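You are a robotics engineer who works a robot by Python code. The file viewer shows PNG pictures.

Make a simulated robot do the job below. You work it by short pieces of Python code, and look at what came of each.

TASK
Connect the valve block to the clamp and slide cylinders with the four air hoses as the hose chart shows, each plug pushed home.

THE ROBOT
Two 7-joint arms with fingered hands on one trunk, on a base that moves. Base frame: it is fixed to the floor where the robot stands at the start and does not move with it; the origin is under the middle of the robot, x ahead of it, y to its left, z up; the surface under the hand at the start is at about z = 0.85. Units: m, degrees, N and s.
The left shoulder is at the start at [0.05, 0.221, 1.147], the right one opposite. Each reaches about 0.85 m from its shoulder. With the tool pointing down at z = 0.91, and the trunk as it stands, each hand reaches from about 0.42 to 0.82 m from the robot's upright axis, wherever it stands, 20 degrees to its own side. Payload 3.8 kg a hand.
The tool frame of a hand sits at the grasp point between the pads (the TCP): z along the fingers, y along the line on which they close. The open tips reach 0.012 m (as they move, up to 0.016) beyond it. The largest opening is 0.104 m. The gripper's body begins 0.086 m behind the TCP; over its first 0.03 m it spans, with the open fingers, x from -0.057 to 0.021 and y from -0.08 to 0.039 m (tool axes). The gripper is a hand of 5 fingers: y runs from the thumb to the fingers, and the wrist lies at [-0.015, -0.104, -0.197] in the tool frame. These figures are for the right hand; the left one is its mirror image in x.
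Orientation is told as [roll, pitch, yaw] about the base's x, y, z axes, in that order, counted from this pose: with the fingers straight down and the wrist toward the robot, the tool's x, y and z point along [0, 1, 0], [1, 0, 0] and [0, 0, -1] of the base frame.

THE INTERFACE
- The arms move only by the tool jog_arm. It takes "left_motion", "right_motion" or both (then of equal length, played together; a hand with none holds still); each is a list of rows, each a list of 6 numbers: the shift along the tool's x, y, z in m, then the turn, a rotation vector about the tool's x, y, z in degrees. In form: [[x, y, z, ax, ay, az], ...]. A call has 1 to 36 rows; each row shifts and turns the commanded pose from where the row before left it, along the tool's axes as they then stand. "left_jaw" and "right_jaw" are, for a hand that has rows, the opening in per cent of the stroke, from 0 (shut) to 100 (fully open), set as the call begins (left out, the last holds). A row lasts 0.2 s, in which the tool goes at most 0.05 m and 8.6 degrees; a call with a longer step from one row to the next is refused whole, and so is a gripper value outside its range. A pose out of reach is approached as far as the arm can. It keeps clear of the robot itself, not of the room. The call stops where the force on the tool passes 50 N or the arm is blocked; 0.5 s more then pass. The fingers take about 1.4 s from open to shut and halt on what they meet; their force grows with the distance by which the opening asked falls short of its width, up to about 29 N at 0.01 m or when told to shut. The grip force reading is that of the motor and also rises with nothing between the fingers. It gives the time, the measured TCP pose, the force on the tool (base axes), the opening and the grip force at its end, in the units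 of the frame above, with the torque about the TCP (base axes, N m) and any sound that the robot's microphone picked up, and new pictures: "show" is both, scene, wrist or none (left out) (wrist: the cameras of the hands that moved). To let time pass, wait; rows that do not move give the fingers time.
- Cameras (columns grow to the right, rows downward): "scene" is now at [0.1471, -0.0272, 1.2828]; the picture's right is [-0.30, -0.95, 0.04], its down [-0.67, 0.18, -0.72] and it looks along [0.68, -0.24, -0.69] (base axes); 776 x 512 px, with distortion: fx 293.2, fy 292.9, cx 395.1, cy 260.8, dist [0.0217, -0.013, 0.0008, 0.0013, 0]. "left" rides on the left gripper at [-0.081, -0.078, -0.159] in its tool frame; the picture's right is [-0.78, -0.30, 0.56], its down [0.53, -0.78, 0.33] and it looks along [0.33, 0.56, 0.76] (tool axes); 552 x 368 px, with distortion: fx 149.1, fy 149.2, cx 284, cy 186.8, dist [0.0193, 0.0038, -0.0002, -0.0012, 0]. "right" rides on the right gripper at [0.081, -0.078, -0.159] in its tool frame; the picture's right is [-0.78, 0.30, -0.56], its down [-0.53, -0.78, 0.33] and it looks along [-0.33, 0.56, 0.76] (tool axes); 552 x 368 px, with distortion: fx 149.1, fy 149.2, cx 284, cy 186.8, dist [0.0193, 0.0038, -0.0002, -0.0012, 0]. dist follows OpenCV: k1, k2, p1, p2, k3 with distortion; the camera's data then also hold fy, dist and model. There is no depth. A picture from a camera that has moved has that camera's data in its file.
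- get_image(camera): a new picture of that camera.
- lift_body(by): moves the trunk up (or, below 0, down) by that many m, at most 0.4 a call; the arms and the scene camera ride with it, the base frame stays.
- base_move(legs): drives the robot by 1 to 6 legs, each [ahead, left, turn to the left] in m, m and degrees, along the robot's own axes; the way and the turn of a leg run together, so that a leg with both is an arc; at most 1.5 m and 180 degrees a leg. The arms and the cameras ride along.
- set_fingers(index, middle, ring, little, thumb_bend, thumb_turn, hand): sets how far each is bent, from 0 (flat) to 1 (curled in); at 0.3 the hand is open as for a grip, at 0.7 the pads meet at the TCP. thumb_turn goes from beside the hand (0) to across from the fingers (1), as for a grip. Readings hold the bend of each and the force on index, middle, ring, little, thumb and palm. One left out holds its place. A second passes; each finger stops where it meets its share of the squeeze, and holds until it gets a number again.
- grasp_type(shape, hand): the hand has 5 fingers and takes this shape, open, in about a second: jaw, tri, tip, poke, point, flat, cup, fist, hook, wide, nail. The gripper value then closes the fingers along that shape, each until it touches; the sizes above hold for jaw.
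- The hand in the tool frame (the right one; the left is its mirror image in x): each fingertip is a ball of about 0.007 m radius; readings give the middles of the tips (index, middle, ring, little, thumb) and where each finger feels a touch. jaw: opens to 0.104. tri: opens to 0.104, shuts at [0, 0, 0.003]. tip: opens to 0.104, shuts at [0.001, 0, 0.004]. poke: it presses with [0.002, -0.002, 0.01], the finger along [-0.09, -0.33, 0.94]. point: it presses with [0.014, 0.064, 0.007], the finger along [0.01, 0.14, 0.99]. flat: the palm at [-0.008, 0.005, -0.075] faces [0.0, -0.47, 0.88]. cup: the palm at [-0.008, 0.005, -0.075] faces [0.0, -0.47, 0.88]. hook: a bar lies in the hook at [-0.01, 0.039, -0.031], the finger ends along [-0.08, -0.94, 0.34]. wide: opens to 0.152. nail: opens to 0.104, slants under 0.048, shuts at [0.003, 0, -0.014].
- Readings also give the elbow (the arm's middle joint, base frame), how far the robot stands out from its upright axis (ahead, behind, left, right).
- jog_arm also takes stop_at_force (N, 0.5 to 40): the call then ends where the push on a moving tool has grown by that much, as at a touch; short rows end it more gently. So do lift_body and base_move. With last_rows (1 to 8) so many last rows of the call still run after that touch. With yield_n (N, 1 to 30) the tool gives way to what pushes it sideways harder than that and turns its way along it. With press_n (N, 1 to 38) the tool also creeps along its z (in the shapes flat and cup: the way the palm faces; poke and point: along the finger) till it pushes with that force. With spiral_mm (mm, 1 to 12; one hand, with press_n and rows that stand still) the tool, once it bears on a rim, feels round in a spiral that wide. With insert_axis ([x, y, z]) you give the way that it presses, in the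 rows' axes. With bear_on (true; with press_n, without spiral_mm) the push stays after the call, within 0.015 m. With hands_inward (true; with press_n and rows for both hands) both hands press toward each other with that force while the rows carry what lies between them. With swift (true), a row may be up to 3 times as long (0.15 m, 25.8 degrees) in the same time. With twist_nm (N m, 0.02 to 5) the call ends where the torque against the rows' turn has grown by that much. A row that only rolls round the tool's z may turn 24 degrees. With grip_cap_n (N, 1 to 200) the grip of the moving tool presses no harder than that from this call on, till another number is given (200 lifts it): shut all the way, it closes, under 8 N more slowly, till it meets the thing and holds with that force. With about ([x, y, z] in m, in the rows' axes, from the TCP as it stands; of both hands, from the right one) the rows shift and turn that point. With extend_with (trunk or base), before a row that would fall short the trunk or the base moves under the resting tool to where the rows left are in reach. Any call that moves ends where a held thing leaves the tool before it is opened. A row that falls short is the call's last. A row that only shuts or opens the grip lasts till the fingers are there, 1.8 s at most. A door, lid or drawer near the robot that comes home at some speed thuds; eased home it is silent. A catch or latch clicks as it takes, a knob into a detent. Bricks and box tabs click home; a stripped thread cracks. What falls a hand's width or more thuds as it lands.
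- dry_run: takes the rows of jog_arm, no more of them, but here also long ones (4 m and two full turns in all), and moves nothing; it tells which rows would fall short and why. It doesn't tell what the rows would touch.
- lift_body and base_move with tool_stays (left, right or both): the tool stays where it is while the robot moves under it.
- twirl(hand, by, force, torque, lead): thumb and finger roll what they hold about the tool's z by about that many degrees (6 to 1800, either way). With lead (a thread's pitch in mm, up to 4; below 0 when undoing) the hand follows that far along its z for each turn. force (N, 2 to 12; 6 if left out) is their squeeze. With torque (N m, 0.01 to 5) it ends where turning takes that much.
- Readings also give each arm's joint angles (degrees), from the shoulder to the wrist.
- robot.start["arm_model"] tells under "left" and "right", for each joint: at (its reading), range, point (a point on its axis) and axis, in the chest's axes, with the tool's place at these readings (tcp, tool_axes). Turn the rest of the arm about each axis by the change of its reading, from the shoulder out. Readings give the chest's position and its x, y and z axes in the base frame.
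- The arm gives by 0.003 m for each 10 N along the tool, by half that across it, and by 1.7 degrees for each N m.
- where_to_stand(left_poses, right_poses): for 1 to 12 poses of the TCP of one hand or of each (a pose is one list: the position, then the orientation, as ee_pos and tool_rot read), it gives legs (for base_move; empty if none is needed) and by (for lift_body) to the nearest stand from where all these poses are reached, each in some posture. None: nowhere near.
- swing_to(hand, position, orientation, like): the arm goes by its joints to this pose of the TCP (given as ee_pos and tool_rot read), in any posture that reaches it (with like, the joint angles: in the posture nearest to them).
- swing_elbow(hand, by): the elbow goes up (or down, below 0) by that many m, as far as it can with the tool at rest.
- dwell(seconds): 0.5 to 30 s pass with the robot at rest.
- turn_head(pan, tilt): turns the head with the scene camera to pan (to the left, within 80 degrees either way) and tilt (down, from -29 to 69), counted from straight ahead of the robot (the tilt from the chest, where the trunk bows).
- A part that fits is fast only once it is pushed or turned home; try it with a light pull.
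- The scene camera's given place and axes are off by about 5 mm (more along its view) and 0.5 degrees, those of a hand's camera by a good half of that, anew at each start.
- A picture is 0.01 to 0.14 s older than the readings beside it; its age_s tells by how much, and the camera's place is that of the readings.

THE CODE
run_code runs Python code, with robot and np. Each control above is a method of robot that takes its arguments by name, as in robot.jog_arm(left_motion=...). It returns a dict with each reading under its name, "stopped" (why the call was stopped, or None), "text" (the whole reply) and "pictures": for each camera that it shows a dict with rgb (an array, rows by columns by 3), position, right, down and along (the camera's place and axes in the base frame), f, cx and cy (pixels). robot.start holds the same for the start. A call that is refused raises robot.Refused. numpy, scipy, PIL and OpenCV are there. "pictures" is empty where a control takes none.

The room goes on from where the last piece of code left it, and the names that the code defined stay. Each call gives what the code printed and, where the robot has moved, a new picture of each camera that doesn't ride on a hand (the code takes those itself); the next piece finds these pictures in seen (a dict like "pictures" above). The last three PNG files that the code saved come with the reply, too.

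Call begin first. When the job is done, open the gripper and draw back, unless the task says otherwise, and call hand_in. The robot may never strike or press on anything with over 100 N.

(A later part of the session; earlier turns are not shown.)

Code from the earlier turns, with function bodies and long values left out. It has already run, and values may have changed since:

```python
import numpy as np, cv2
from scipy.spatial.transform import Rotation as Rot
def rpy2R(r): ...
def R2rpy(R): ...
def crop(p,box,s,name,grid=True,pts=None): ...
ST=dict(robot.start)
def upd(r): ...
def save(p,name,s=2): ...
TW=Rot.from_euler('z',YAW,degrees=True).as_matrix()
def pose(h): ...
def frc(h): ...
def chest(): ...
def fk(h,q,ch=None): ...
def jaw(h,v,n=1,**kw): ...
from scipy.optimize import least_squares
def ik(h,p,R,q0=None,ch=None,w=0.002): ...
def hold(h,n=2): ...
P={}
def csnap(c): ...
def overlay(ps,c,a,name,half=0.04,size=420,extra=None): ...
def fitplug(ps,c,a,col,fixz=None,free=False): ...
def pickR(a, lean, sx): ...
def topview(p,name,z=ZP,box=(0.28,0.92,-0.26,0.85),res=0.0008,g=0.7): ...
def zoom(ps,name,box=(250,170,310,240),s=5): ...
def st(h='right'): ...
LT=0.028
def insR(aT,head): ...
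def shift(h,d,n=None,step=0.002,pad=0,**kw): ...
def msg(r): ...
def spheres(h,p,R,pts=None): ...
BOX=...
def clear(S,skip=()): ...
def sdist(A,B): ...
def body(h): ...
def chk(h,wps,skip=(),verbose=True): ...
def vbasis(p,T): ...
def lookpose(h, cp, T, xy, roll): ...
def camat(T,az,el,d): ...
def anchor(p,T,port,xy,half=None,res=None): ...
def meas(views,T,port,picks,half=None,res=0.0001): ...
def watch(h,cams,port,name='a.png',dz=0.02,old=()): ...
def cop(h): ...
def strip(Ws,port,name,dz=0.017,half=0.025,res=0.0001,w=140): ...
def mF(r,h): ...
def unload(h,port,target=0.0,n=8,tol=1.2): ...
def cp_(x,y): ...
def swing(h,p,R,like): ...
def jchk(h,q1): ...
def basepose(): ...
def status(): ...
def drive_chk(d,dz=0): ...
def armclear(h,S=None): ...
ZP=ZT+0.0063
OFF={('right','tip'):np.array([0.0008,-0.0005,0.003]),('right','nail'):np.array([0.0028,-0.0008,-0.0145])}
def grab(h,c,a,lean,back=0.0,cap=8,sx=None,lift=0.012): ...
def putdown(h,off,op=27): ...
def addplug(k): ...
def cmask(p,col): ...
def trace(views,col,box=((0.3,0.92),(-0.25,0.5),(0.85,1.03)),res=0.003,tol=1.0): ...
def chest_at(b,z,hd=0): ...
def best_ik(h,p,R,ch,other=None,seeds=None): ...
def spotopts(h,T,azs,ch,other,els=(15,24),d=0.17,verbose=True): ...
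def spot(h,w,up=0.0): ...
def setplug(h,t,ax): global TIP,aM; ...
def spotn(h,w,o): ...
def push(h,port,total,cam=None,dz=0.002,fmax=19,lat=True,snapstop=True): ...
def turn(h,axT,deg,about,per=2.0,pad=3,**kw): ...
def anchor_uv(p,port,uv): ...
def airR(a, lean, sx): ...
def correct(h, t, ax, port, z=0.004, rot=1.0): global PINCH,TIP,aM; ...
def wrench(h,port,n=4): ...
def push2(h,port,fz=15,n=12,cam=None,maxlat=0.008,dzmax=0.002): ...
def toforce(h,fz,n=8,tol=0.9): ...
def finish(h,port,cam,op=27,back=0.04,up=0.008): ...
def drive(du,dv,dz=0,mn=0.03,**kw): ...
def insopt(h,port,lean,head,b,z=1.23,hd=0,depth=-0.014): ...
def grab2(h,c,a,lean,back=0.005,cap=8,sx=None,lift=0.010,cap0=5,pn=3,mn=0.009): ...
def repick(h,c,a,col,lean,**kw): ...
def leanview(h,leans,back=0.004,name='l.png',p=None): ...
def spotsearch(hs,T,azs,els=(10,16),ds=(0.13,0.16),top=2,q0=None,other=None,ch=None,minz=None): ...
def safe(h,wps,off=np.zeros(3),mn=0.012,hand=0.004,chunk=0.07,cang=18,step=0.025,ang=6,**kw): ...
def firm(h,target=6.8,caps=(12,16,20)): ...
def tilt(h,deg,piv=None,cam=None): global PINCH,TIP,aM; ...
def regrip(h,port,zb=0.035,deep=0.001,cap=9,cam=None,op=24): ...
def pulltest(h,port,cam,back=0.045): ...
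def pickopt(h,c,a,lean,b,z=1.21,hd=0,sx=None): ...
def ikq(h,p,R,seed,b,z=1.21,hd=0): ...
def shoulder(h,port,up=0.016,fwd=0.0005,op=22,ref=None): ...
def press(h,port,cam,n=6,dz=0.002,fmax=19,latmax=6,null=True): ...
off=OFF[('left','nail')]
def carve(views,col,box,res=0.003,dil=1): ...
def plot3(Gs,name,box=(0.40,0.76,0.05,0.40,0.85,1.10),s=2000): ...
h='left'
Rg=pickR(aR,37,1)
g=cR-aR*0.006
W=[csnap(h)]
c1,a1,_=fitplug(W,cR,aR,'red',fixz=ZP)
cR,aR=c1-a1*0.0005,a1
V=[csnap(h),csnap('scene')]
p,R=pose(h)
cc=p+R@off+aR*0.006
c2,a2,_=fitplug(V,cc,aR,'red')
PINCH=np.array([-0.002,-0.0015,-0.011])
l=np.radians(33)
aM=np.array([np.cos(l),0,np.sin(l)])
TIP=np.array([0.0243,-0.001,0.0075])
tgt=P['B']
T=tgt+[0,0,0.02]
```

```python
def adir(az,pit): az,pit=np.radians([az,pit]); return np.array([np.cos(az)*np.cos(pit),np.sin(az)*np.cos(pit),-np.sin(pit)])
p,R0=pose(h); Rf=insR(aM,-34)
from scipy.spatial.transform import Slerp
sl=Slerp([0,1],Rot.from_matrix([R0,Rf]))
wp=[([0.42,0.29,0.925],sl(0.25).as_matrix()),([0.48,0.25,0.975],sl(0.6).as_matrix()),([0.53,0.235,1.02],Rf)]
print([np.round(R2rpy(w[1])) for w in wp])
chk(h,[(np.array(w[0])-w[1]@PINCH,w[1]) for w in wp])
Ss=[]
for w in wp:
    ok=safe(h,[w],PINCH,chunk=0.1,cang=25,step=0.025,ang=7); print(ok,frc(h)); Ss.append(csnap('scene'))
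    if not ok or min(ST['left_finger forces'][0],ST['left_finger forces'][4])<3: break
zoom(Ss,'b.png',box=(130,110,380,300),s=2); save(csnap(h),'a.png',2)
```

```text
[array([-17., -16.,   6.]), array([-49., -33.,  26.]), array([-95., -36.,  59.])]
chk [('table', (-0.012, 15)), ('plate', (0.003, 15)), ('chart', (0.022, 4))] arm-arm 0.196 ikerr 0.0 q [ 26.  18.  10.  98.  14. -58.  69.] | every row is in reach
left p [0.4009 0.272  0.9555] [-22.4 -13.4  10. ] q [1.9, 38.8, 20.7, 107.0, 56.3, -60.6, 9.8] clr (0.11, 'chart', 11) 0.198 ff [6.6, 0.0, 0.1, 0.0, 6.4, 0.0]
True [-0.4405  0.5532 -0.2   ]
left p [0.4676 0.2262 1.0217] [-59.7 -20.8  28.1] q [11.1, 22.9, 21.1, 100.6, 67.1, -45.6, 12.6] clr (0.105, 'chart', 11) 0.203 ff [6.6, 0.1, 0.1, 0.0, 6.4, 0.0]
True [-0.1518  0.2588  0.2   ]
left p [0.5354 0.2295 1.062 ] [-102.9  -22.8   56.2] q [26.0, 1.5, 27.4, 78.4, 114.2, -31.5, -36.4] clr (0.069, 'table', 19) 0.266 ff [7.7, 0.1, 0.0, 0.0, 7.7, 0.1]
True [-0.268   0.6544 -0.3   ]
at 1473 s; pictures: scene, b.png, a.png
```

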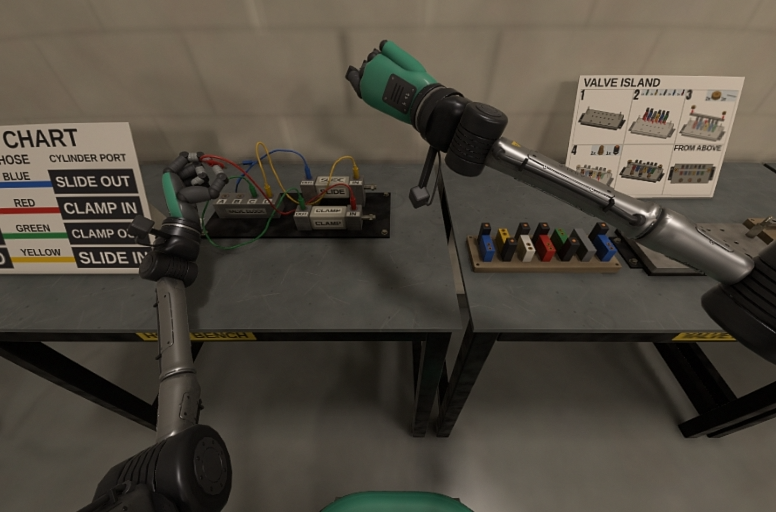

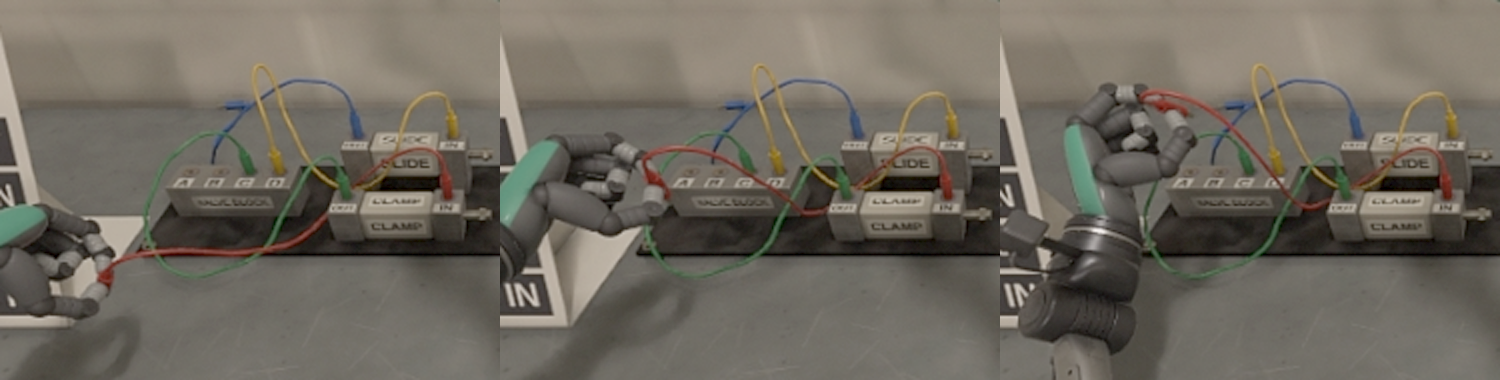

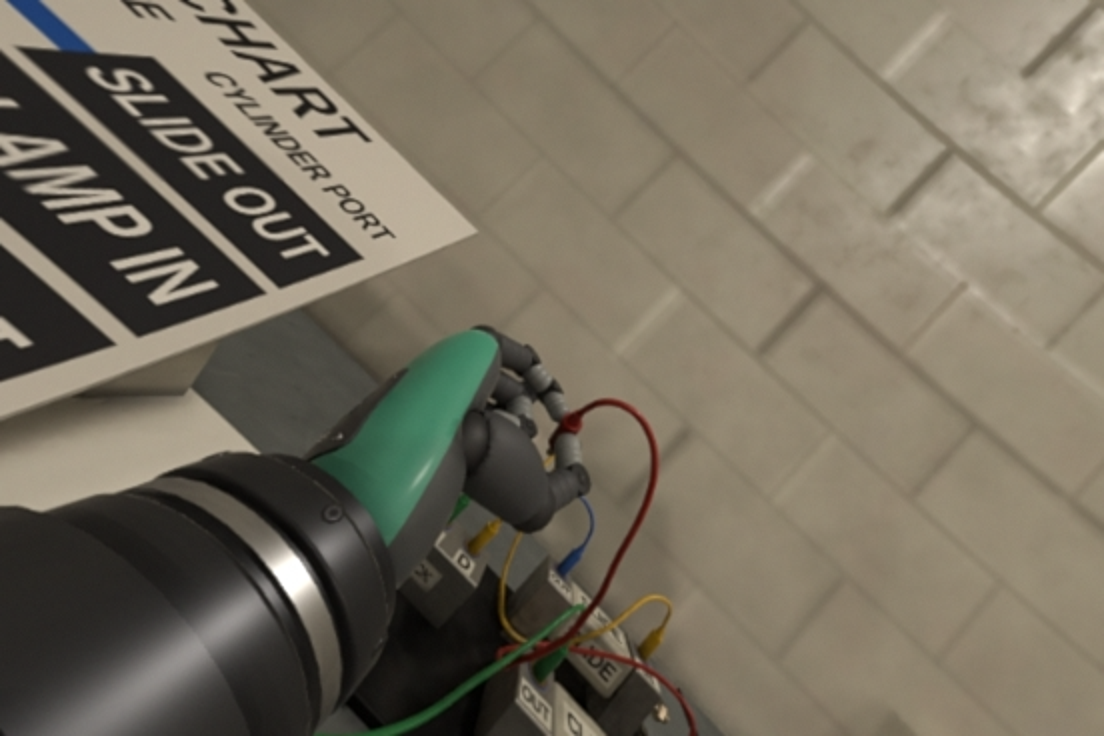

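```python
import types,dis
used={}
for n,f in list(globals().items()):
    if isinstance(f,types.FunctionType) and f.__globals__ is globals():
        def names(co):
            s={i.argval for i in dis.get_instructions(co) if i.opname=='LOAD_GLOBAL'}
            for k in co.co_consts:
                if isinstance(k,types.CodeType): s|=names(k)
            return s
        for g_ in names(f.__code__):
            if g_ in globals() and not isinstance(globals()[g_],(types.FunctionType,types.ModuleType,type)): used.setdefault(g_,[]).append(n)
for k,v in used.items(): print(k,v[:6])
```

```text
R0 ['rpy2R', 'R2rpy']
ST ['upd', 'pose', 'frc', 'chest', 'ik', 'tips']
TW ['pose', 'cv', 'frc', 'chest', 'gr', 'rep']
robot ['go', 'dry', 'pic', 'jaw', 'shape', 'snap']
AM ['fkc', 'ik', 'spot_search']
Z6 ['jaw', 'hold', 'shift', 'grab', 'turn', 'grab2']
P ['portsheet', 'ba', 'addplug', 'plot3']
CAL ['corr', 'ba']
PL ['fitplug']
LT ['look', 'watch']
TIP ['rep', 'watch', 'setplug', 'spotn', 'correct', 'push2']
HS ['spheres']
CH ['clear']
BOX ['clear', 'addplug', 'tilt']
CAMT ['spot_search', 'lookpose']
VH ['vview', 'vpt', 'vxy']
VR ['vview', 'vpt', 'vxy']
aM ['watch', 'setplug', 'correct', 'tilt']
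YAW ['basepose']
OFF ['grab', 'insopt', 'grab2', 'leanview', 'pickopt']
ZP ['grab', 'putdown', 'grab2', 'repick', 'pickopt']
SEED ['best_ik']
tgt ['spotn', 'tilt']
PINCH ['tilt']
at 1473 s; pictures: none, as the robot has not moved
```

```python
R0=np.array([[0,1,0],[1,0,0],[0,0,-1.]])
status(); p,R=pose(h); print('axis',R@aM,'pinch',p+R@PINCH); st(h)
Rf=insR(aM,-34); print(R2rpy(Rf))
print(list(clear(body('left')).items())[:4])
leanview(h,[25,31,37],back=0.005)
print(np.degrees(Rot.from_matrix(R.T@Rf).magnitude()))
chk(h,[(np.array([0.53,0.235,1.02])-Rf@PINCH,Rf)])
```

```text
base (array([-0.1176, -0.1143]), -0.6000000000000014) chest [-0.1254 -0.1171  1.2083] [-0.281, 0.175]
left [0.5422 0.2235 1.0554] [-103.  -23.   56.] [26.0, 1.5, 27.4, 78.4, 114.2, -31.5, -36.4] [('table', (0.056, 14)), ('chart', (0.062, 11)), ('foot', (0.12, 14))]
right [ 0.5374 -0.0997  1.1894] [-83. -24.  90.] [72.4, 32.4, -66.8, 98.7, -10.2, -23.5, 11.4] [('other', (0.184, 15)), ('table', (0.219, 15)), ('plugCI', (0.251, 0))]
arm-arm 0.29
axis [ 0.7468 -0.1754 -0.6415] pinch [0.5323 0.2288 1.0544]
1472.7 None 0.0074 7.2 [7.7, 0.1, 0.0, 0.0, 7.7, 0.1] [[-0.0009, 0.0038, -0.0094], None, None, None, [-0.0013, -0.0077, -0.0104]]
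[-57.   0.  56.]
[('table', (0.056, 14)), ('chart', (0.062, 11)), ('foot', (0.12, 14)), ('plugC', (0.12, 7))]
50.93977457363128
chk [('chart', (0.062, 8)), ('table', (0.084, 14)), ('plugC', (0.117, 0))] arm-arm 0.248 ikerr 0.0 q [ 34.  -5.  28.  98.   6. -61.  44.] | every row is in reach
at 1473 s; pictures: scene, l.png
```

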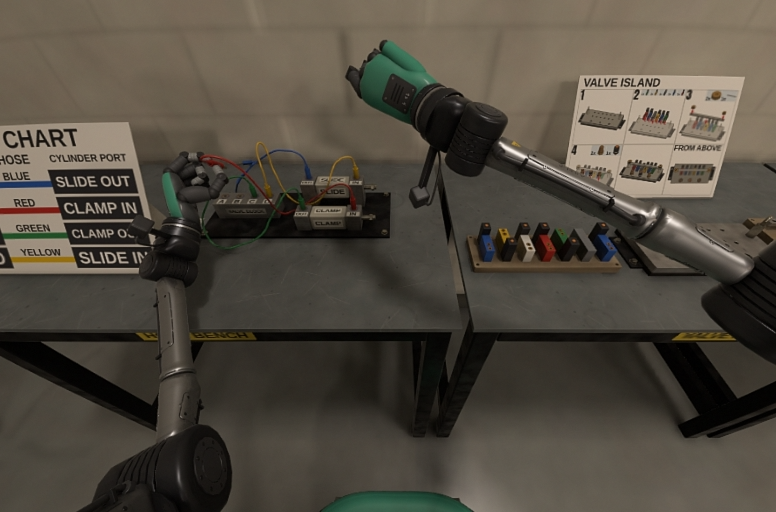

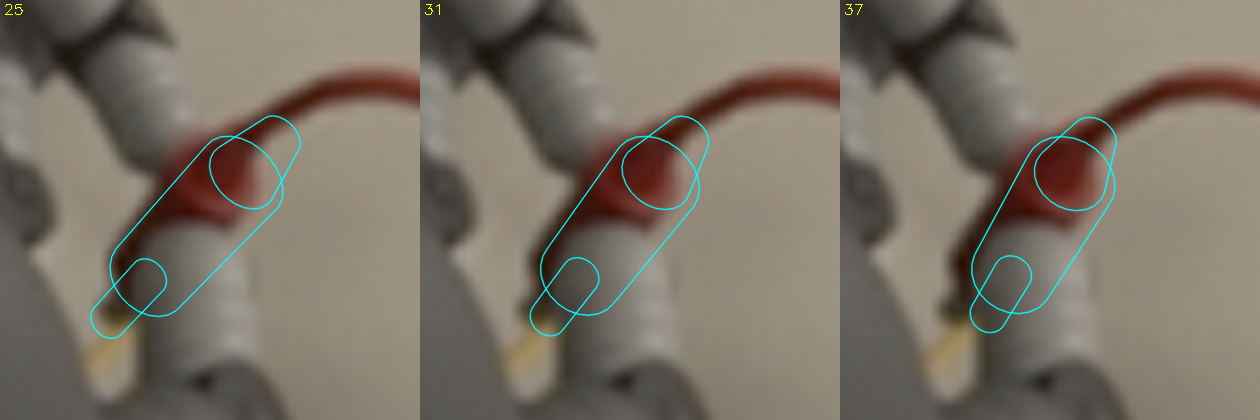

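```python
ok=safe(h,[([0.53,0.235,1.015],Rf)],PINCH,chunk=0.1,cang=20,step=0.02,ang=6); print(ok,frc(h)); hold(h); st(h)
Sx=csnap('scene'); crop(Sx,(130,110,380,300),4,'b.png'); save(csnap(h),'a.png',2); leanview(h,[25,31,37],back=0.005); status()
```

```text
t=1477.9 stop=None left: p=[0.5394 0.2294 1.0174] rpy=[-66.9  -5.2  54.2] F=[ 0.   0.1 -0.6] open=0.007 g=7.4 ff=[6.0, 0.0, 0.1, 0.0, 5.9, 0.0] q=[120.8, 61.9, -146.6, 97.9, 163.9, 34.9, 20.7]
   >> left hand out of reach, approached as far as the arm can: row 2 (row 2: joint 3, 5 at its end (1 is at the shoulder); short by 0.005 m and 6.0 degrees)
False [ 0.0356  0.1369 -0.6   ]
1478.4 None 0.007 7.5 [5.9, 0.0, 0.0, 0.0, 5.9, 0.0] [[0.0005, 0.0038, -0.0089], None, None, None, [0.0004, -0.008, -0.0089]]
base (array([-0.1176, -0.1143]), -0.6000000000000014) chest [-0.1258 -0.1166  1.2084] [-0.281, 0.175]
left [0.5396 0.229  1.0172] [-67.  -5.  54.] [120.7, 61.9, -146.5, 97.9, 163.9, 34.9, 20.6] [('chart', (0.063, 8)), ('plugC', (0.118, 0)), ('plugD', (0.12, 0))]
right [ 0.5373 -0.0995  1.1901] [-83. -24.  90.] [72.3, 32.4, -66.7, 98.7, -10.1, -23.5, 11.2] [('other', (0.184, 15)), ('table', (0.219, 15)), ('plugCI', (0.252, 0))]
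arm-arm 0.265
at 1478 s; pictures: scene, b.png, a.png, l.png
```

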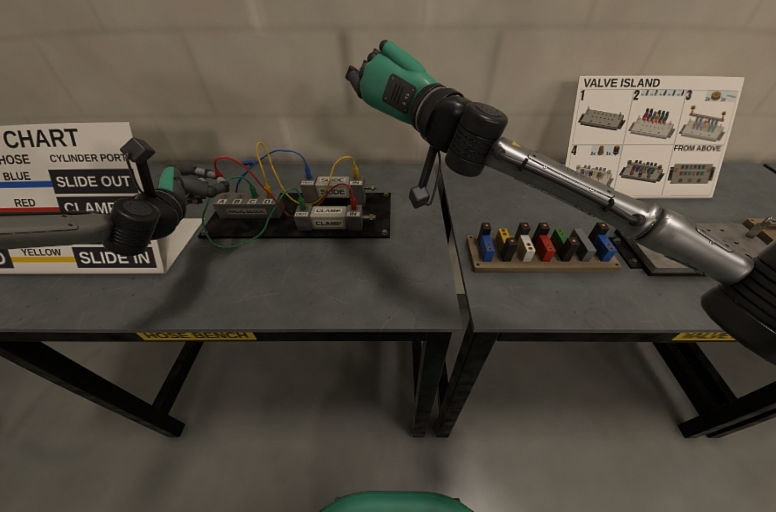

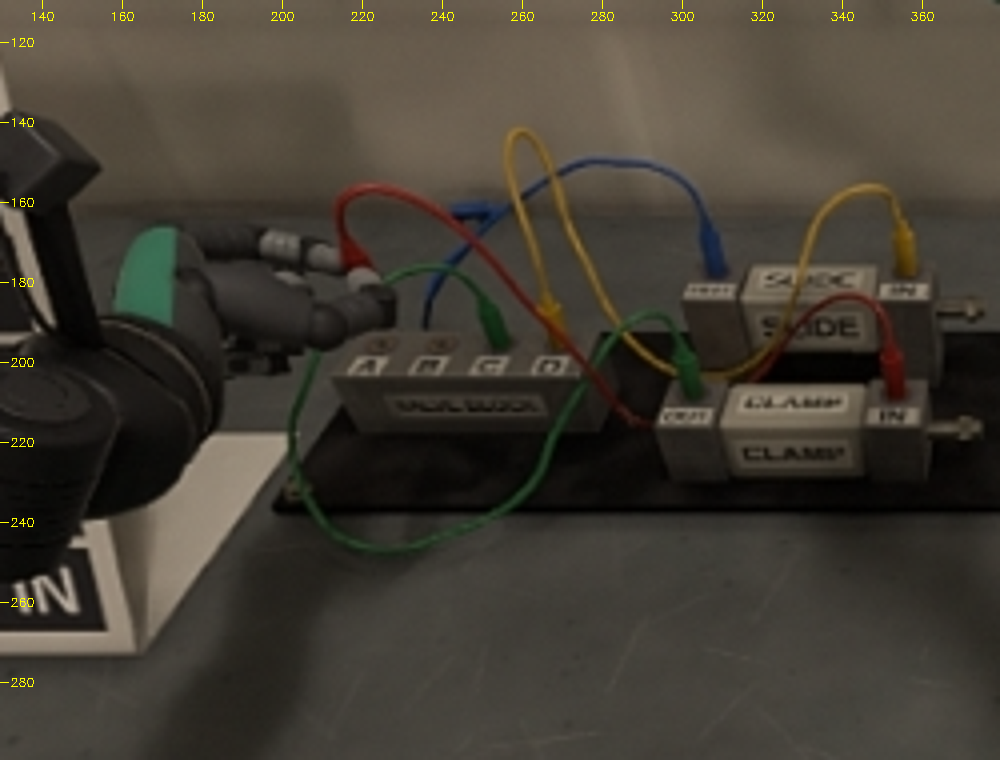

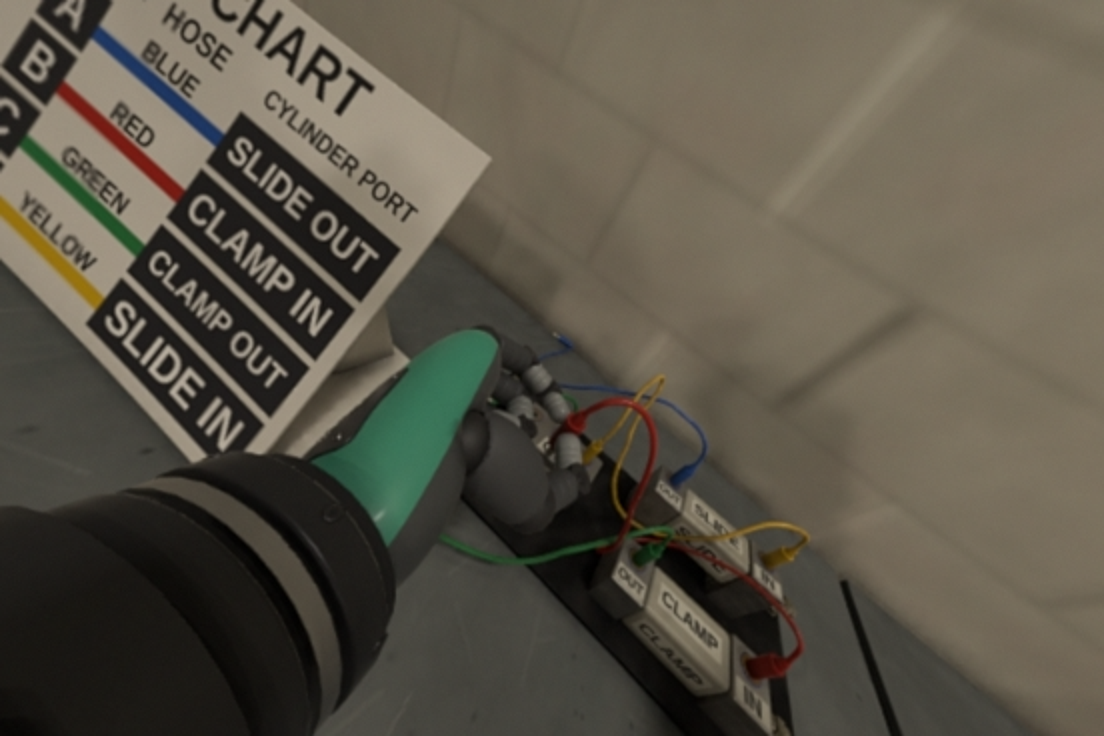

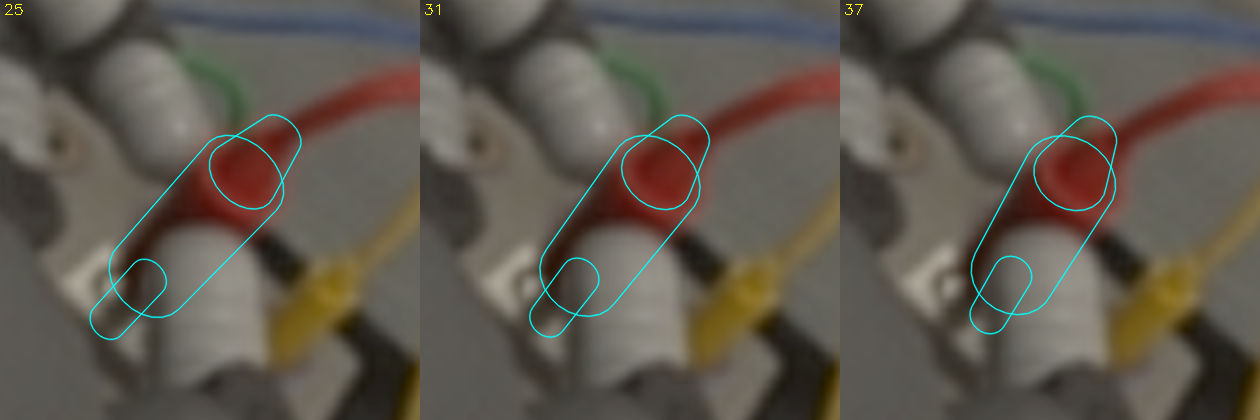

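```python
def selfmotion(h,p,R,q0,sgn,n=60,stp=6.0,ch=None):
    ch=ch or chest(); q=np.array(q0,float); out=[]; prev=None
    def e(q):
        pp,RR,_=fk(h,q,ch); return np.r_[(pp-p)*5,Rot.from_matrix(RR@R.T).as_rotvec()]
    def J(q): return np.array([(e(q+d)-e(q-d))/0.02 for d in np.eye(7)*0.01]).T
    for i in range(n):
        for k in range(3): q=q-np.linalg.pinv(J(q))@e(q)
        pts=fk(h,q,ch)[2]; out.append((q.copy(),pts[3].copy(),armclear(h,spheres(h,p,R,pts))))
        v=np.linalg.svd(J(q))[2][-1]
        if prev is None: v=v*np.sign(v[2])*sgn
        elif v@prev<0: v=-v
        prev=v; q=q+v*stp
    return out
p,R=pose(h)
for q_,el_,cl_ in selfmotion(h,p,R,ST['left_joint angles'],1,n=70)[::3]: print(np.round(q_),np.round(el_,3),cl_)
```

```text
[ 121.   62. -147.   98.  164.   35.   20.] [0.067 0.352 1.25 ] (0.072, 'chart', 11)
[ 112.   66. -135.   98.  166.   34.   11.] [0.056 0.361 1.227] (0.072, 'chart', 11)
[ 103.   69. -122.   98.  169.   33.    4.] [0.048 0.367 1.207] (0.072, 'chart', 11)
[  92.   71. -109.   98.  171.   32.   -3.] [0.041 0.369 1.19 ] (0.072, 'chart', 11)
[ 82.  72. -96.  98. 173.  32.  -9.] [0.035 0.371 1.175] (0.072, 'chart', 11)
[ 71.  72. -83.  98. 175.  31. -14.] [0.03  0.371 1.16 ] (0.072, 'chart', 11)
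[ 60.  71. -70.  98. 177.  31. -21.] [0.025 0.369 1.144] (0.072, 'chart', 11)
[ 50.  69. -58.  98. 179.  31. -28.] [0.021 0.367 1.126] (0.072, 'chart', 11)
[ 40.  66. -45.  98. 182.  31. -36.] [0.016 0.362 1.106] (0.072, 'chart', 11)
[ 32.  62. -34.  98. 185.  31. -45.] [0.011 0.353 1.082] (0.072, 'chart', 11)
[ 26.  56. -23.  98. 189.  32. -57.] [0.007 0.339 1.054] (0.072, 'chart', 11)
[ 22.  49. -14.  98. 193.  33. -69.] [0.005 0.318 1.025] (0.072, 'chart', 11)
[ 20.  41.  -6.  98. 196.  35. -82.] [0.005 0.291 0.997] (0.072, 'chart', 11)
[ 19.  31.   1.  98. 199.  38. -95.] [0.009 0.256 0.972] (0.072, 'chart', 11)
[  20.   22.    8.   98.  200.   41. -108.] [0.018 0.216 0.953] (0.072, 'chart', 11)
[  22.   12.   15.   98.  201.   44. -121.] [0.03  0.171 0.943] (0.072, 'chart', 11)
[  26.    2.   23.   98.  200.   47. -133.] [0.047 0.126 0.943] (0.072, 'chart', 11)
[  30.   -7.   31.   98.  199.   50. -145.] [0.066 0.082 0.954] (0.072, 'chart', 11)
[  36.  -15.   40.   98.  197.   53. -156.] [0.086 0.044 0.973] (0.072, 'chart', 11)
[  44.  -22.   50.   98.  194.   55. -167.] [0.106 0.013 1.001] (0.072, 'chart', 11)
[  52.  -27.   61.   98.  191.   57. -176.] [ 0.125 -0.01   1.033] (0.072, 'chart', 11)
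[  62.  -31.   72.   98.  188.   59. -186.] [ 0.141 -0.024  1.068] (0.072, 'chart', 11)
[  71.  -33.   84.   98.  186.   60. -195.] [ 0.156 -0.032  1.104] (0.072, 'chart', 11)
[  81.  -33.   96.   98.  182.   60. -203.] [ 0.168 -0.032  1.141] (0.072, 'chart', 11)
at 1478 s; pictures: none, as the robot has not moved
```

```python
p,R=pose(h); pc=p+R@PINCH; qA=np.array(ST['left_joint angles']); chn=chest()
Rgoal=insR(aM,-34); qB=ik(h,pc-Rgoal@PINCH,Rgoal,[20,22,8,98,15,-45,72])[0]; print(qB)
path=[]; qprev=qA.copy()
for t in np.linspace(0,1,13)[1:]:
    qq=qA+(qB-qA)*t
    def fj(x):
        q=qq.copy(); q[[0,1,3,6]]=x; pp,RR,_=fk(h,q,chn)
        return np.r_[(pp+RR@PINCH-pc)*300,Rot.from_matrix(RR@Rgoal.T).as_rotvec()*3,(x-qprev[[0,1,3,6]])*0.002]
    s_=least_squares(fj,qprev[[0,1,3,6]]); q=qq.copy(); q[[0,1,3,6]]=s_.x; qprev=q
    pp,RR,pts=fk(h,q,chn); Sp=spheres(h,pp,RR,pts); path.append((q,pp,RR))
    print(np.round(q),np.round(R2rpy(RR)),'ax',np.round(RR@aM,2),'el',np.round(pts[3],2),list(clear(Sp).items())[:2],round(sdist(Sp,body('right')),2))
```

```text
[ 25.7879  22.1508   6.4092  98.2073  15.4684 -57.0688  74.0811]
[ 111.   67. -134.   95.  152.   27.   24.] [-69.  -6.  49.] ax [ 0.22 -0.06 -0.97] el [0.05 0.36 1.22] [('chart', (0.058, 8)), ('plugC', (0.118, 1))] 0.28
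[ 100.   70. -121.   92.  139.   20.   31.] [-71.  -5.  44.] ax [ 0.23 -0.11 -0.97] el [0.04 0.37 1.2 ] [('chart', (0.055, 8)), ('plugC', (0.117, 1))] 0.3
[  90.   72. -108.   89.  127.   12.   40.] [-71.  -4.  40.] ax [ 0.2  -0.15 -0.97] el [0.04 0.37 1.19] [('chart', (0.052, 11)), ('plugC', (0.115, 1))] 0.31
[ 81.  72. -96.  87. 114.   4.  50.] [-70.  -1.  37.] ax [ 0.15 -0.17 -0.97] el [0.03 0.37 1.17] [('chart', (0.048, 11)), ('plugC', (0.113, 1))] 0.31
[ 72.  72. -83.  86. 102.  -3.  59.] [-68.   1.  36.] ax [ 0.1  -0.17 -0.98] el [0.03 0.37 1.16] [('chart', (0.047, 11)), ('plugC', (0.112, 1))] 0.31
[ 64.  71. -70.  86.  90. -11.  69.] [-66.   4.  36.] ax [ 0.04 -0.17 -0.99] el [0.03 0.37 1.15] [('chart', (0.047, 11)), ('plugC', (0.111, 1))] 0.31
[ 55.  70. -57.  87.  77. -19.  78.] [-64.   5.  37.] ax [-0.01 -0.15 -0.99] el [0.03 0.37 1.14] [('chart', (0.05, 11)), ('plugC', (0.111, 1))] 0.3
[ 47.  67. -45.  89.  65. -26.  86.] [-61.   6.  40.] ax [-0.04 -0.13 -0.99] el [0.02 0.36 1.12] [('chart', (0.053, 8)), ('plugC', (0.112, 1))] 0.3
[ 38.  62. -32.  91.  53. -34.  92.] [-59.   6.  44.] ax [-0.04 -0.1  -0.99] el [0.02 0.35 1.09] [('chart', (0.056, 8)), ('plugC', (0.113, 1))] 0.28
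[ 31.  54. -19.  94.  40. -42.  93.] [-58.   4.  48.] ax [-0.03 -0.07 -1.  ] el [0.02 0.33 1.06] [('chart', (0.059, 8)), ('plugC', (0.115, 1))] 0.27
[ 26.  41.  -6.  97.  28. -49.  88.] [-58.   1.  52.] ax [ 0.   -0.03 -1.  ] el [0.03 0.29 1.01] [('chart', (0.063, 8)), ('plugC', (0.118, 1))] 0.26
[ 26.  22.   6.  98.  15. -57.  74.] [-57.   0.  56.] ax [ 0. -0. -1.] el [0.04 0.22 0.96] [('chart', (0.067, 8)), ('plugC', (0.118, 0))] 0.25
at 1478 s; pictures: none, as the robot has not moved
```

```python
def swing(h,p,R,q):
    r=upd(robot.swing_to(hand=h,position=[float(v) for v in TW@p],orientation=[float(v) for v in R2rpy(TW@R)],like=[float(v) for v in q])); return r
for i,(q,pp,RR) in enumerate(path):
    try: r=swing(h,pp,RR,q)
    except Exception as e: print('refused',e); break
    qn=np.array(ST['left_joint angles']); p,R=pose(h)
    print(i,np.round(qn),'dev',np.round(np.abs(qn-q).max()),np.round(p+R@PINCH,3),r['stopped'],ST['left_opening'],ST['left_finger forces'],msg(r)[:100])
    if np.abs(qn-q).max()>25 or r['stopped']: break
status()
```

```text
0 [ 108.   68. -130.   95.  152.   27.   21.] dev 4.0 [0.53  0.233 1.023] None 0.0068 [5.9, 0.0, 0.0, 0.0, 5.8, 0.0] 
1 [ 102.   71. -122.   92.  140.   20.   30.] dev 1.0 [0.531 0.235 1.023] None 0.0069 [5.9, 0.0, 0.0, 0.1, 5.9, 0.0] 
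2 [  92.   72. -111.   89.  127.   13.   40.] dev 2.0 [0.53  0.233 1.023] None 0.0069 [5.9, 0.1, 0.0, 0.1, 5.8, 0.0] 
3 [ 83.  72. -98.  87. 113.   4.  51.] dev 2.0 [0.532 0.233 1.023] stopped (left hand): the held thing left the tool; the commanded pose is now the measured one 0.0001 [0.1, 0.0, 0.0, 0.1, 0.0, 0.0] stopped (left hand): the held thing left the tool; the commanded pose is now the measured one
base (array([-0.1176, -0.1143]), -0.6000000000000014) chest [-0.124  -0.1171  1.2072] [-0.279, 0.177]
left [0.5389 0.2259 1.0177] [-70.  -1.  37.] [83.1, 72.4, -97.7, 87.2, 113.3, 4.3, 51.3] [('chart', (0.048, 11)), ('plugC', (0.112, 1)), ('valve', (0.119, 7))]
right [ 0.5374 -0.0997  1.19  ] [-83. -24.  90.] [72.8, 32.5, -66.9, 98.9, -9.8, -23.7, 11.3] [('other', (0.184, 15)), ('table', (0.219, 15)), ('plugCI', (0.251, 0))]
arm-arm 0.306
at 1483 s; pictures: scene
```

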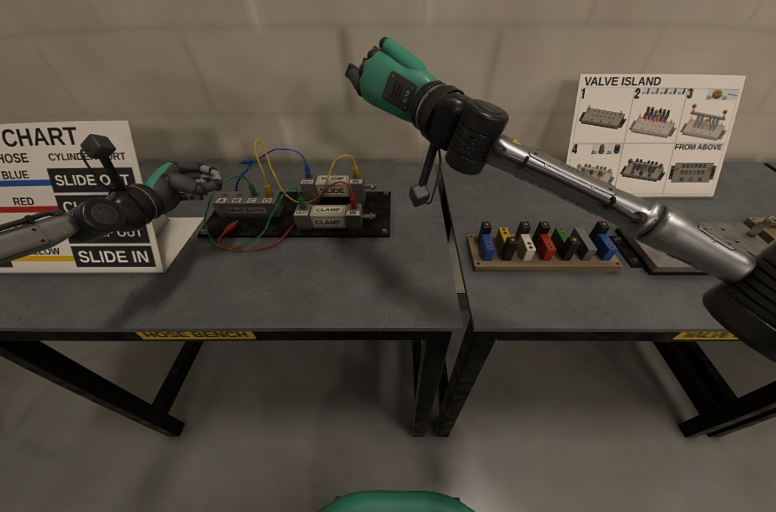

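```python
jaw(h,27)
for i,(q,pp,RR) in list(enumerate(path))[4:]:
    try: r=swing(h,pp,RR,q)
    except Exception as e: print('refused',e); break
    qn=np.array(ST['left_joint angles']); p,R=pose(h)
    print(i,np.round(qn),'dev',np.round(np.abs(qn-q).max()),r['stopped'],msg(r)[:100])
    if np.abs(qn-q).max()>25 or r['stopped']: break
hold(h); Sx=csnap('scene'); crop(Sx,(180,130,380,280),5,'b.png'); La=csnap(h); save(La,'a.png',2)
```

```text
4 [ 70.  72. -80.  86.  96.  -4.  64.] dev 6.0 None 
5 [ 66.  72. -72.  86.  88. -11.  72.] dev 3.0 None 
6 [ 54.  70. -55.  87.  77. -20.  78.] dev 2.0 None 
7 [ 48.  68. -46.  89.  66. -26.  86.] dev 2.0 None 
8 [ 37.  62. -30.  92.  52. -35.  91.] dev 2.0 None 
9 [ 30.  53. -18.  95.  40. -42.  92.] dev 2.0 None 
10 [ 30.  53. -19.  97.  30. -44. 101.] dev 13.0 None 
11 [ 29.  50. -17.  99.  22. -49. 103.] dev 29.0 None
at 1492 s; pictures: scene, b.png, a.png
```

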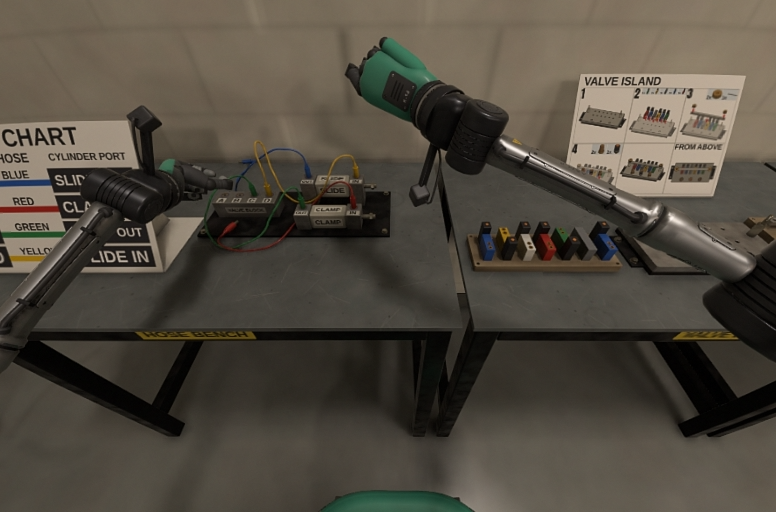

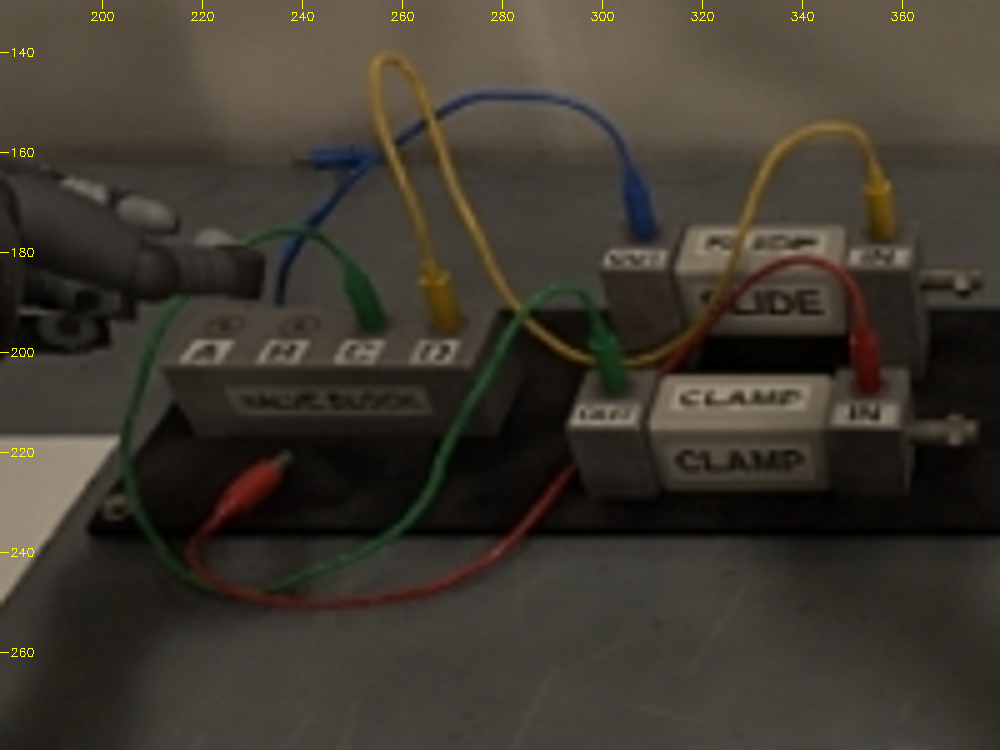

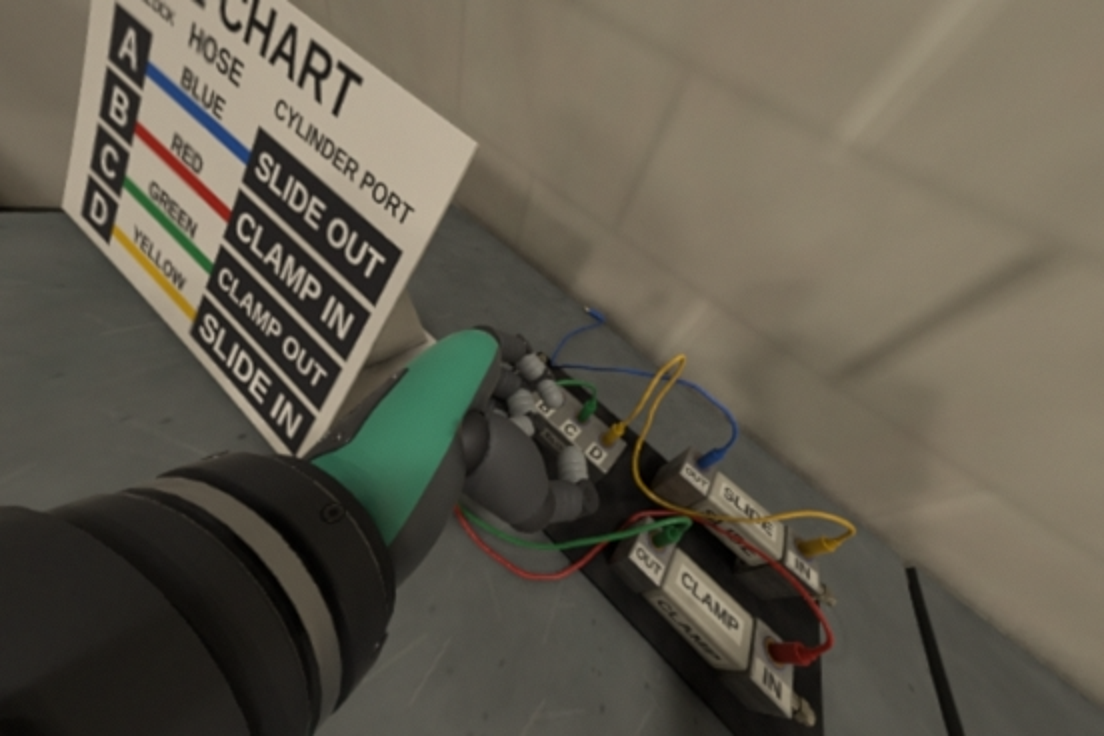

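```python
print(BOX['plate'],BOX['valve'])
ZPL=BOX['plate'][1][2]+0.0063
topview(Sx,'a.png',z=ZPL,box=(0.42,0.70,0.08,0.38),res=0.0004)
cR,aR,_=fitplug([Sx],np.array([0.575,0.275,ZPL]),np.array([1,-0.2,0]),'red',fixz=ZPL); print(cR,aR); overlay([Sx],cR,aR,'o.png')
for b in [(-0.118,-0.114),(-0.1,0.05),(-0.05,0.1),(0.0,0.15),(-0.1,0.2)]:
    print(b,[pickopt('right',cR,aR,l_,b,1.21) for l_ in (37,20)],[pickopt('right',[0.43,0.24],adir(az,0),30,b,1.21) for az in (20,45,70)])
```

```text
([0.535, -0.11, 0.85], [0.735, 0.365, 0.858]) ([0.612, 0.18, 0.85], [0.665, 0.34, 0.904])
[0.569  0.2884 0.8643] [ 0.968  -0.2511  0.    ]
(-0.118, -0.114) [None, None] [None, None, None]
(-0.1, 0.05) [None, None] [(0.047, 'table', [83, -2, -107, 57, -64, 27, 101]), (0.047, 'table', [64, -19, -40, 25, 71, -69, -123]), None]
(-0.05, 0.1) [(0.036, 'plate', [67, -14, -77, 37, 37, -32, -24]), None] [(0.047, 'table', [96, 8, -123, 81, -64, 12, 113]), (0.047, 'table', [52, 3, -54, 65, 78, -69, -105]), (0.047, 'table', [60, -11, -45, 37, 76, -89, -136])]
(0.0, 0.15) [(0.036, 'plate', [82, 4, -107, 70, 35, -33, 15]), (0.022, 'valve', [60, 0, -66, 60, 48, -49, -30])] [(0.047, 'table', [75, 28, -98, 99, -109, 30, 134]), (0.047, 'table', [47, 18, -58, 87, 80, -67, -98]), (0.047, 'table', [50, 7, -52, 69, 83, -89, -124])]
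(-0.1, 0.2) [(0.036, 'plate', [66, -2, -70, 42, 49, -32, -43]), None] [(0.047, 'table', [81, 26, -101, 79, -69, 30, 95]), (0.047, 'table', [53, 9, -45, 61, 81, -78, -116]), (0.047, 'table', [66, -6, -38, 26, 75, -96, -149])]
at 1492 s; pictures: a.png, o.png
```

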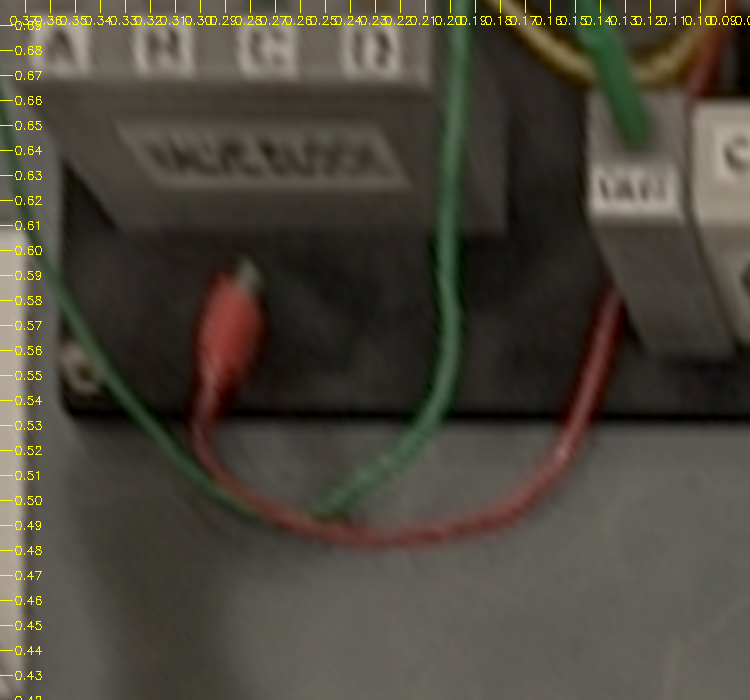

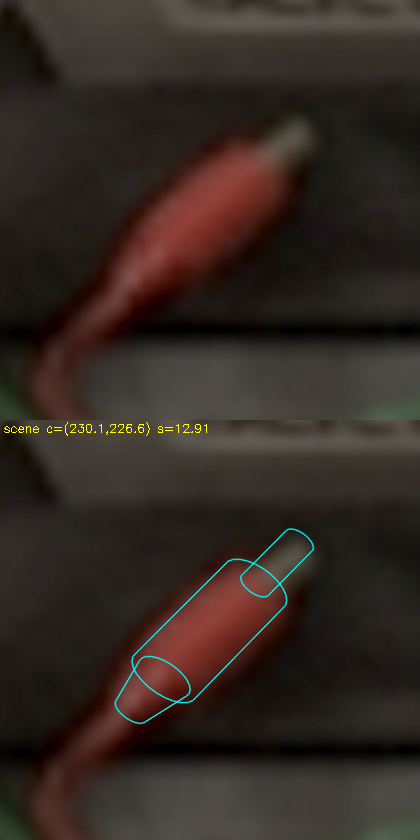

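```python
wps=[([0.47,0.24,1.08],rpy2R([-40,-10,35])),([0.38,0.30,1.14],rpy2R([-10,-25,-5])),([0.33,0.33,1.17],rpy2R([10,-30,-35]))]
chk('left',wps)
safe('left',wps,mn=0.03,chunk=0.1,cang=25,step=0.035,ang=8)
safe('right',[([0.47,-0.10,1.16],rpy2R([-45,-10,70]))],mn=0.03,chunk=0.1,cang=25,step=0.035,ang=8)
status()
```

```text
chk [('chart', (0.073, 8)), ('plugC', (0.149, 0)), ('plugD', (0.15, 0))] arm-arm 0.248 ikerr 0.0 q [ -1.  58.  48. 108.  96. -74. -34.] | every row is in reach
left p [0.3297 0.3297 1.171 ] [ 10.3 -30.2 -35.1] q [76.7, 113.1, -63.8, 108.9, 142.1, -39.4, -55.9] clr (0.273, 'chart', 11) 0.377 ff [0.0, 0.0, 0.1, 0.0, 0.0, 0.1]
right p [ 0.4707 -0.0982  1.1598] [-45.2  -9.9  70. ] q [96.4, 31.9, -78.8, 102.8, 49.2, -54.8, -0.6] clr (0.298, 'other', 20) 0.352 ff [0.1, 0.1, 0.0, 0.0, 0.0, 0.0]
base (array([-0.1176, -0.1143]), -0.6000000000000014) chest [-0.1259 -0.1161  1.2108] [-0.281, 0.176]
left [0.3306 0.3296 1.1695] [ 10. -30. -35.] [76.6, 112.9, -64.3, 108.9, 142.2, -39.0, -56.2] [('chart', (0.236, 0)), ('table', (0.302, 3)), ('foot', (0.326, 0))]
right [ 0.4707 -0.0982  1.1598] [-45. -10.  70.] [96.4, 31.9, -78.8, 102.8, 49.2, -54.8, -0.6] [('plugCI', (0.25, 0)), ('other', (0.263, 3)), ('clamp', (0.275, 0))]
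arm-arm 0.352
at 1500 s; pictures: scene
```

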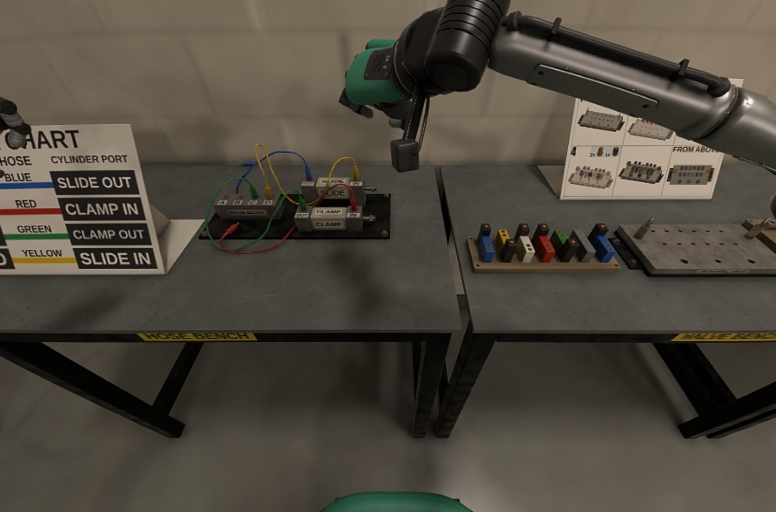

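```python
drive(0.125,0.27)
h='right'; off=OFF[('right','nail')]; jaw(h,27); print(ST['right_shape'])
Rg=pickR(aR,28,-1); print(R2rpy(Rg)); g=cR-aR*0.003
wps=[(g+[-0.08,-0.03,0.16],Rg),(g+[-0.03,0,0.06],Rg),(g,Rg)]
for i in (1,2,3): chk(h,[(w[0]-w[1]@off,w[1]) for w in wps[:i]])
Sx=csnap('scene'); c1,a1,_=fitplug([Sx],cR,aR,'red',fixz=ZPL); print(c1,a1)
```

```text
None 
base (array([0.006 , 0.1556]), -0.7000000000000028) chest [-0.0029  0.1557  1.2123] [-0.283, 0.173]
left [0.4521 0.601  1.1725] [ 10. -30. -35.] [76.6, 112.9, -64.3, 108.9, 142.2, -39.0, -56.2] [('chart', (0.126, 0)), ('foot', (0.299, 3)), ('table', (0.305, 3))]
right [0.5939 0.1704 1.1609] [-45. -10.  70.] [96.3, 32.0, -78.7, 102.9, 49.2, -54.6, -0.4] [('chart', (0.166, 4)), ('plugCO', (0.212, 3)), ('plugSO', (0.214, 0))]
arm-arm 0.356
nail
[-28.       0.      75.4564]
chk [('chart', (0.072, 4)), ('plate', (0.153, 0)), ('plugC', (0.154, 0))] arm-arm 0.289 ikerr 0.0 q [ 88.  21. -86. 103.  54. -59.   5.] | every row is in reach
chk [('chart', (0.04, 5)), ('plate', (0.047, 0)), ('table', (0.055, 0))] arm-arm 0.289 ikerr 0.0 q [ 80.  11. -91.  83.  48. -47.   0.] | every row is in reach
chk [('plate', (-0.012, 0)), ('table', (-0.005, 0)), ('valve', (0.008, 7))] arm-arm 0.289 ikerr 0.0 q [ 75.   6. -94.  69.  49. -38.  -6.] | every row is in reach
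[0.5665 0.2886 0.8643] [ 0.938  -0.3466  0.    ]
at 1503 s; pictures: scene
```

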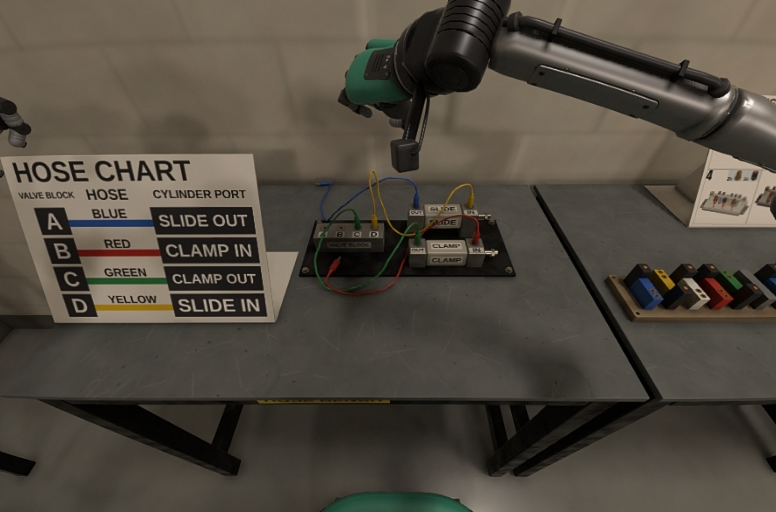

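```python
cR,aR=c1,a1; Rg=pickR(aR,33,-1); g=cR-aR*0.003
safe(h,[(g+[-0.08,-0.04,0.16],Rg),(g+[-0.04,-0.015,0.05],Rg)],off,mn=0.02,chunk=0.1,step=0.03); hold(h)
W=[csnap(h),csnap('scene')]; c1,a1,_=fitplug(W[:1],cR,aR,'red',fixz=ZPL); print(c1,a1); overlay(W,c1,a1,'o.png'); save(W[0],'a.png',2)
crop(W[1],(270,170,470,330),4,'b.png')
```

```text
right p [0.5249 0.2756 0.9142] [-33.    0.   69.8] q [78.2, 13.2, -93.6, 90.1, 33.2, -52.1, 13.6] clr (0.053, 'chart', 11) 0.321 ff [0.1, 0.1, 0.0, 0.1, 0.0, 0.0]
[0.5702 0.2884 0.8643] [ 0.9508 -0.3097  0.    ]
at 1508 s; pictures: scene, o.png, a.png, b.png
```

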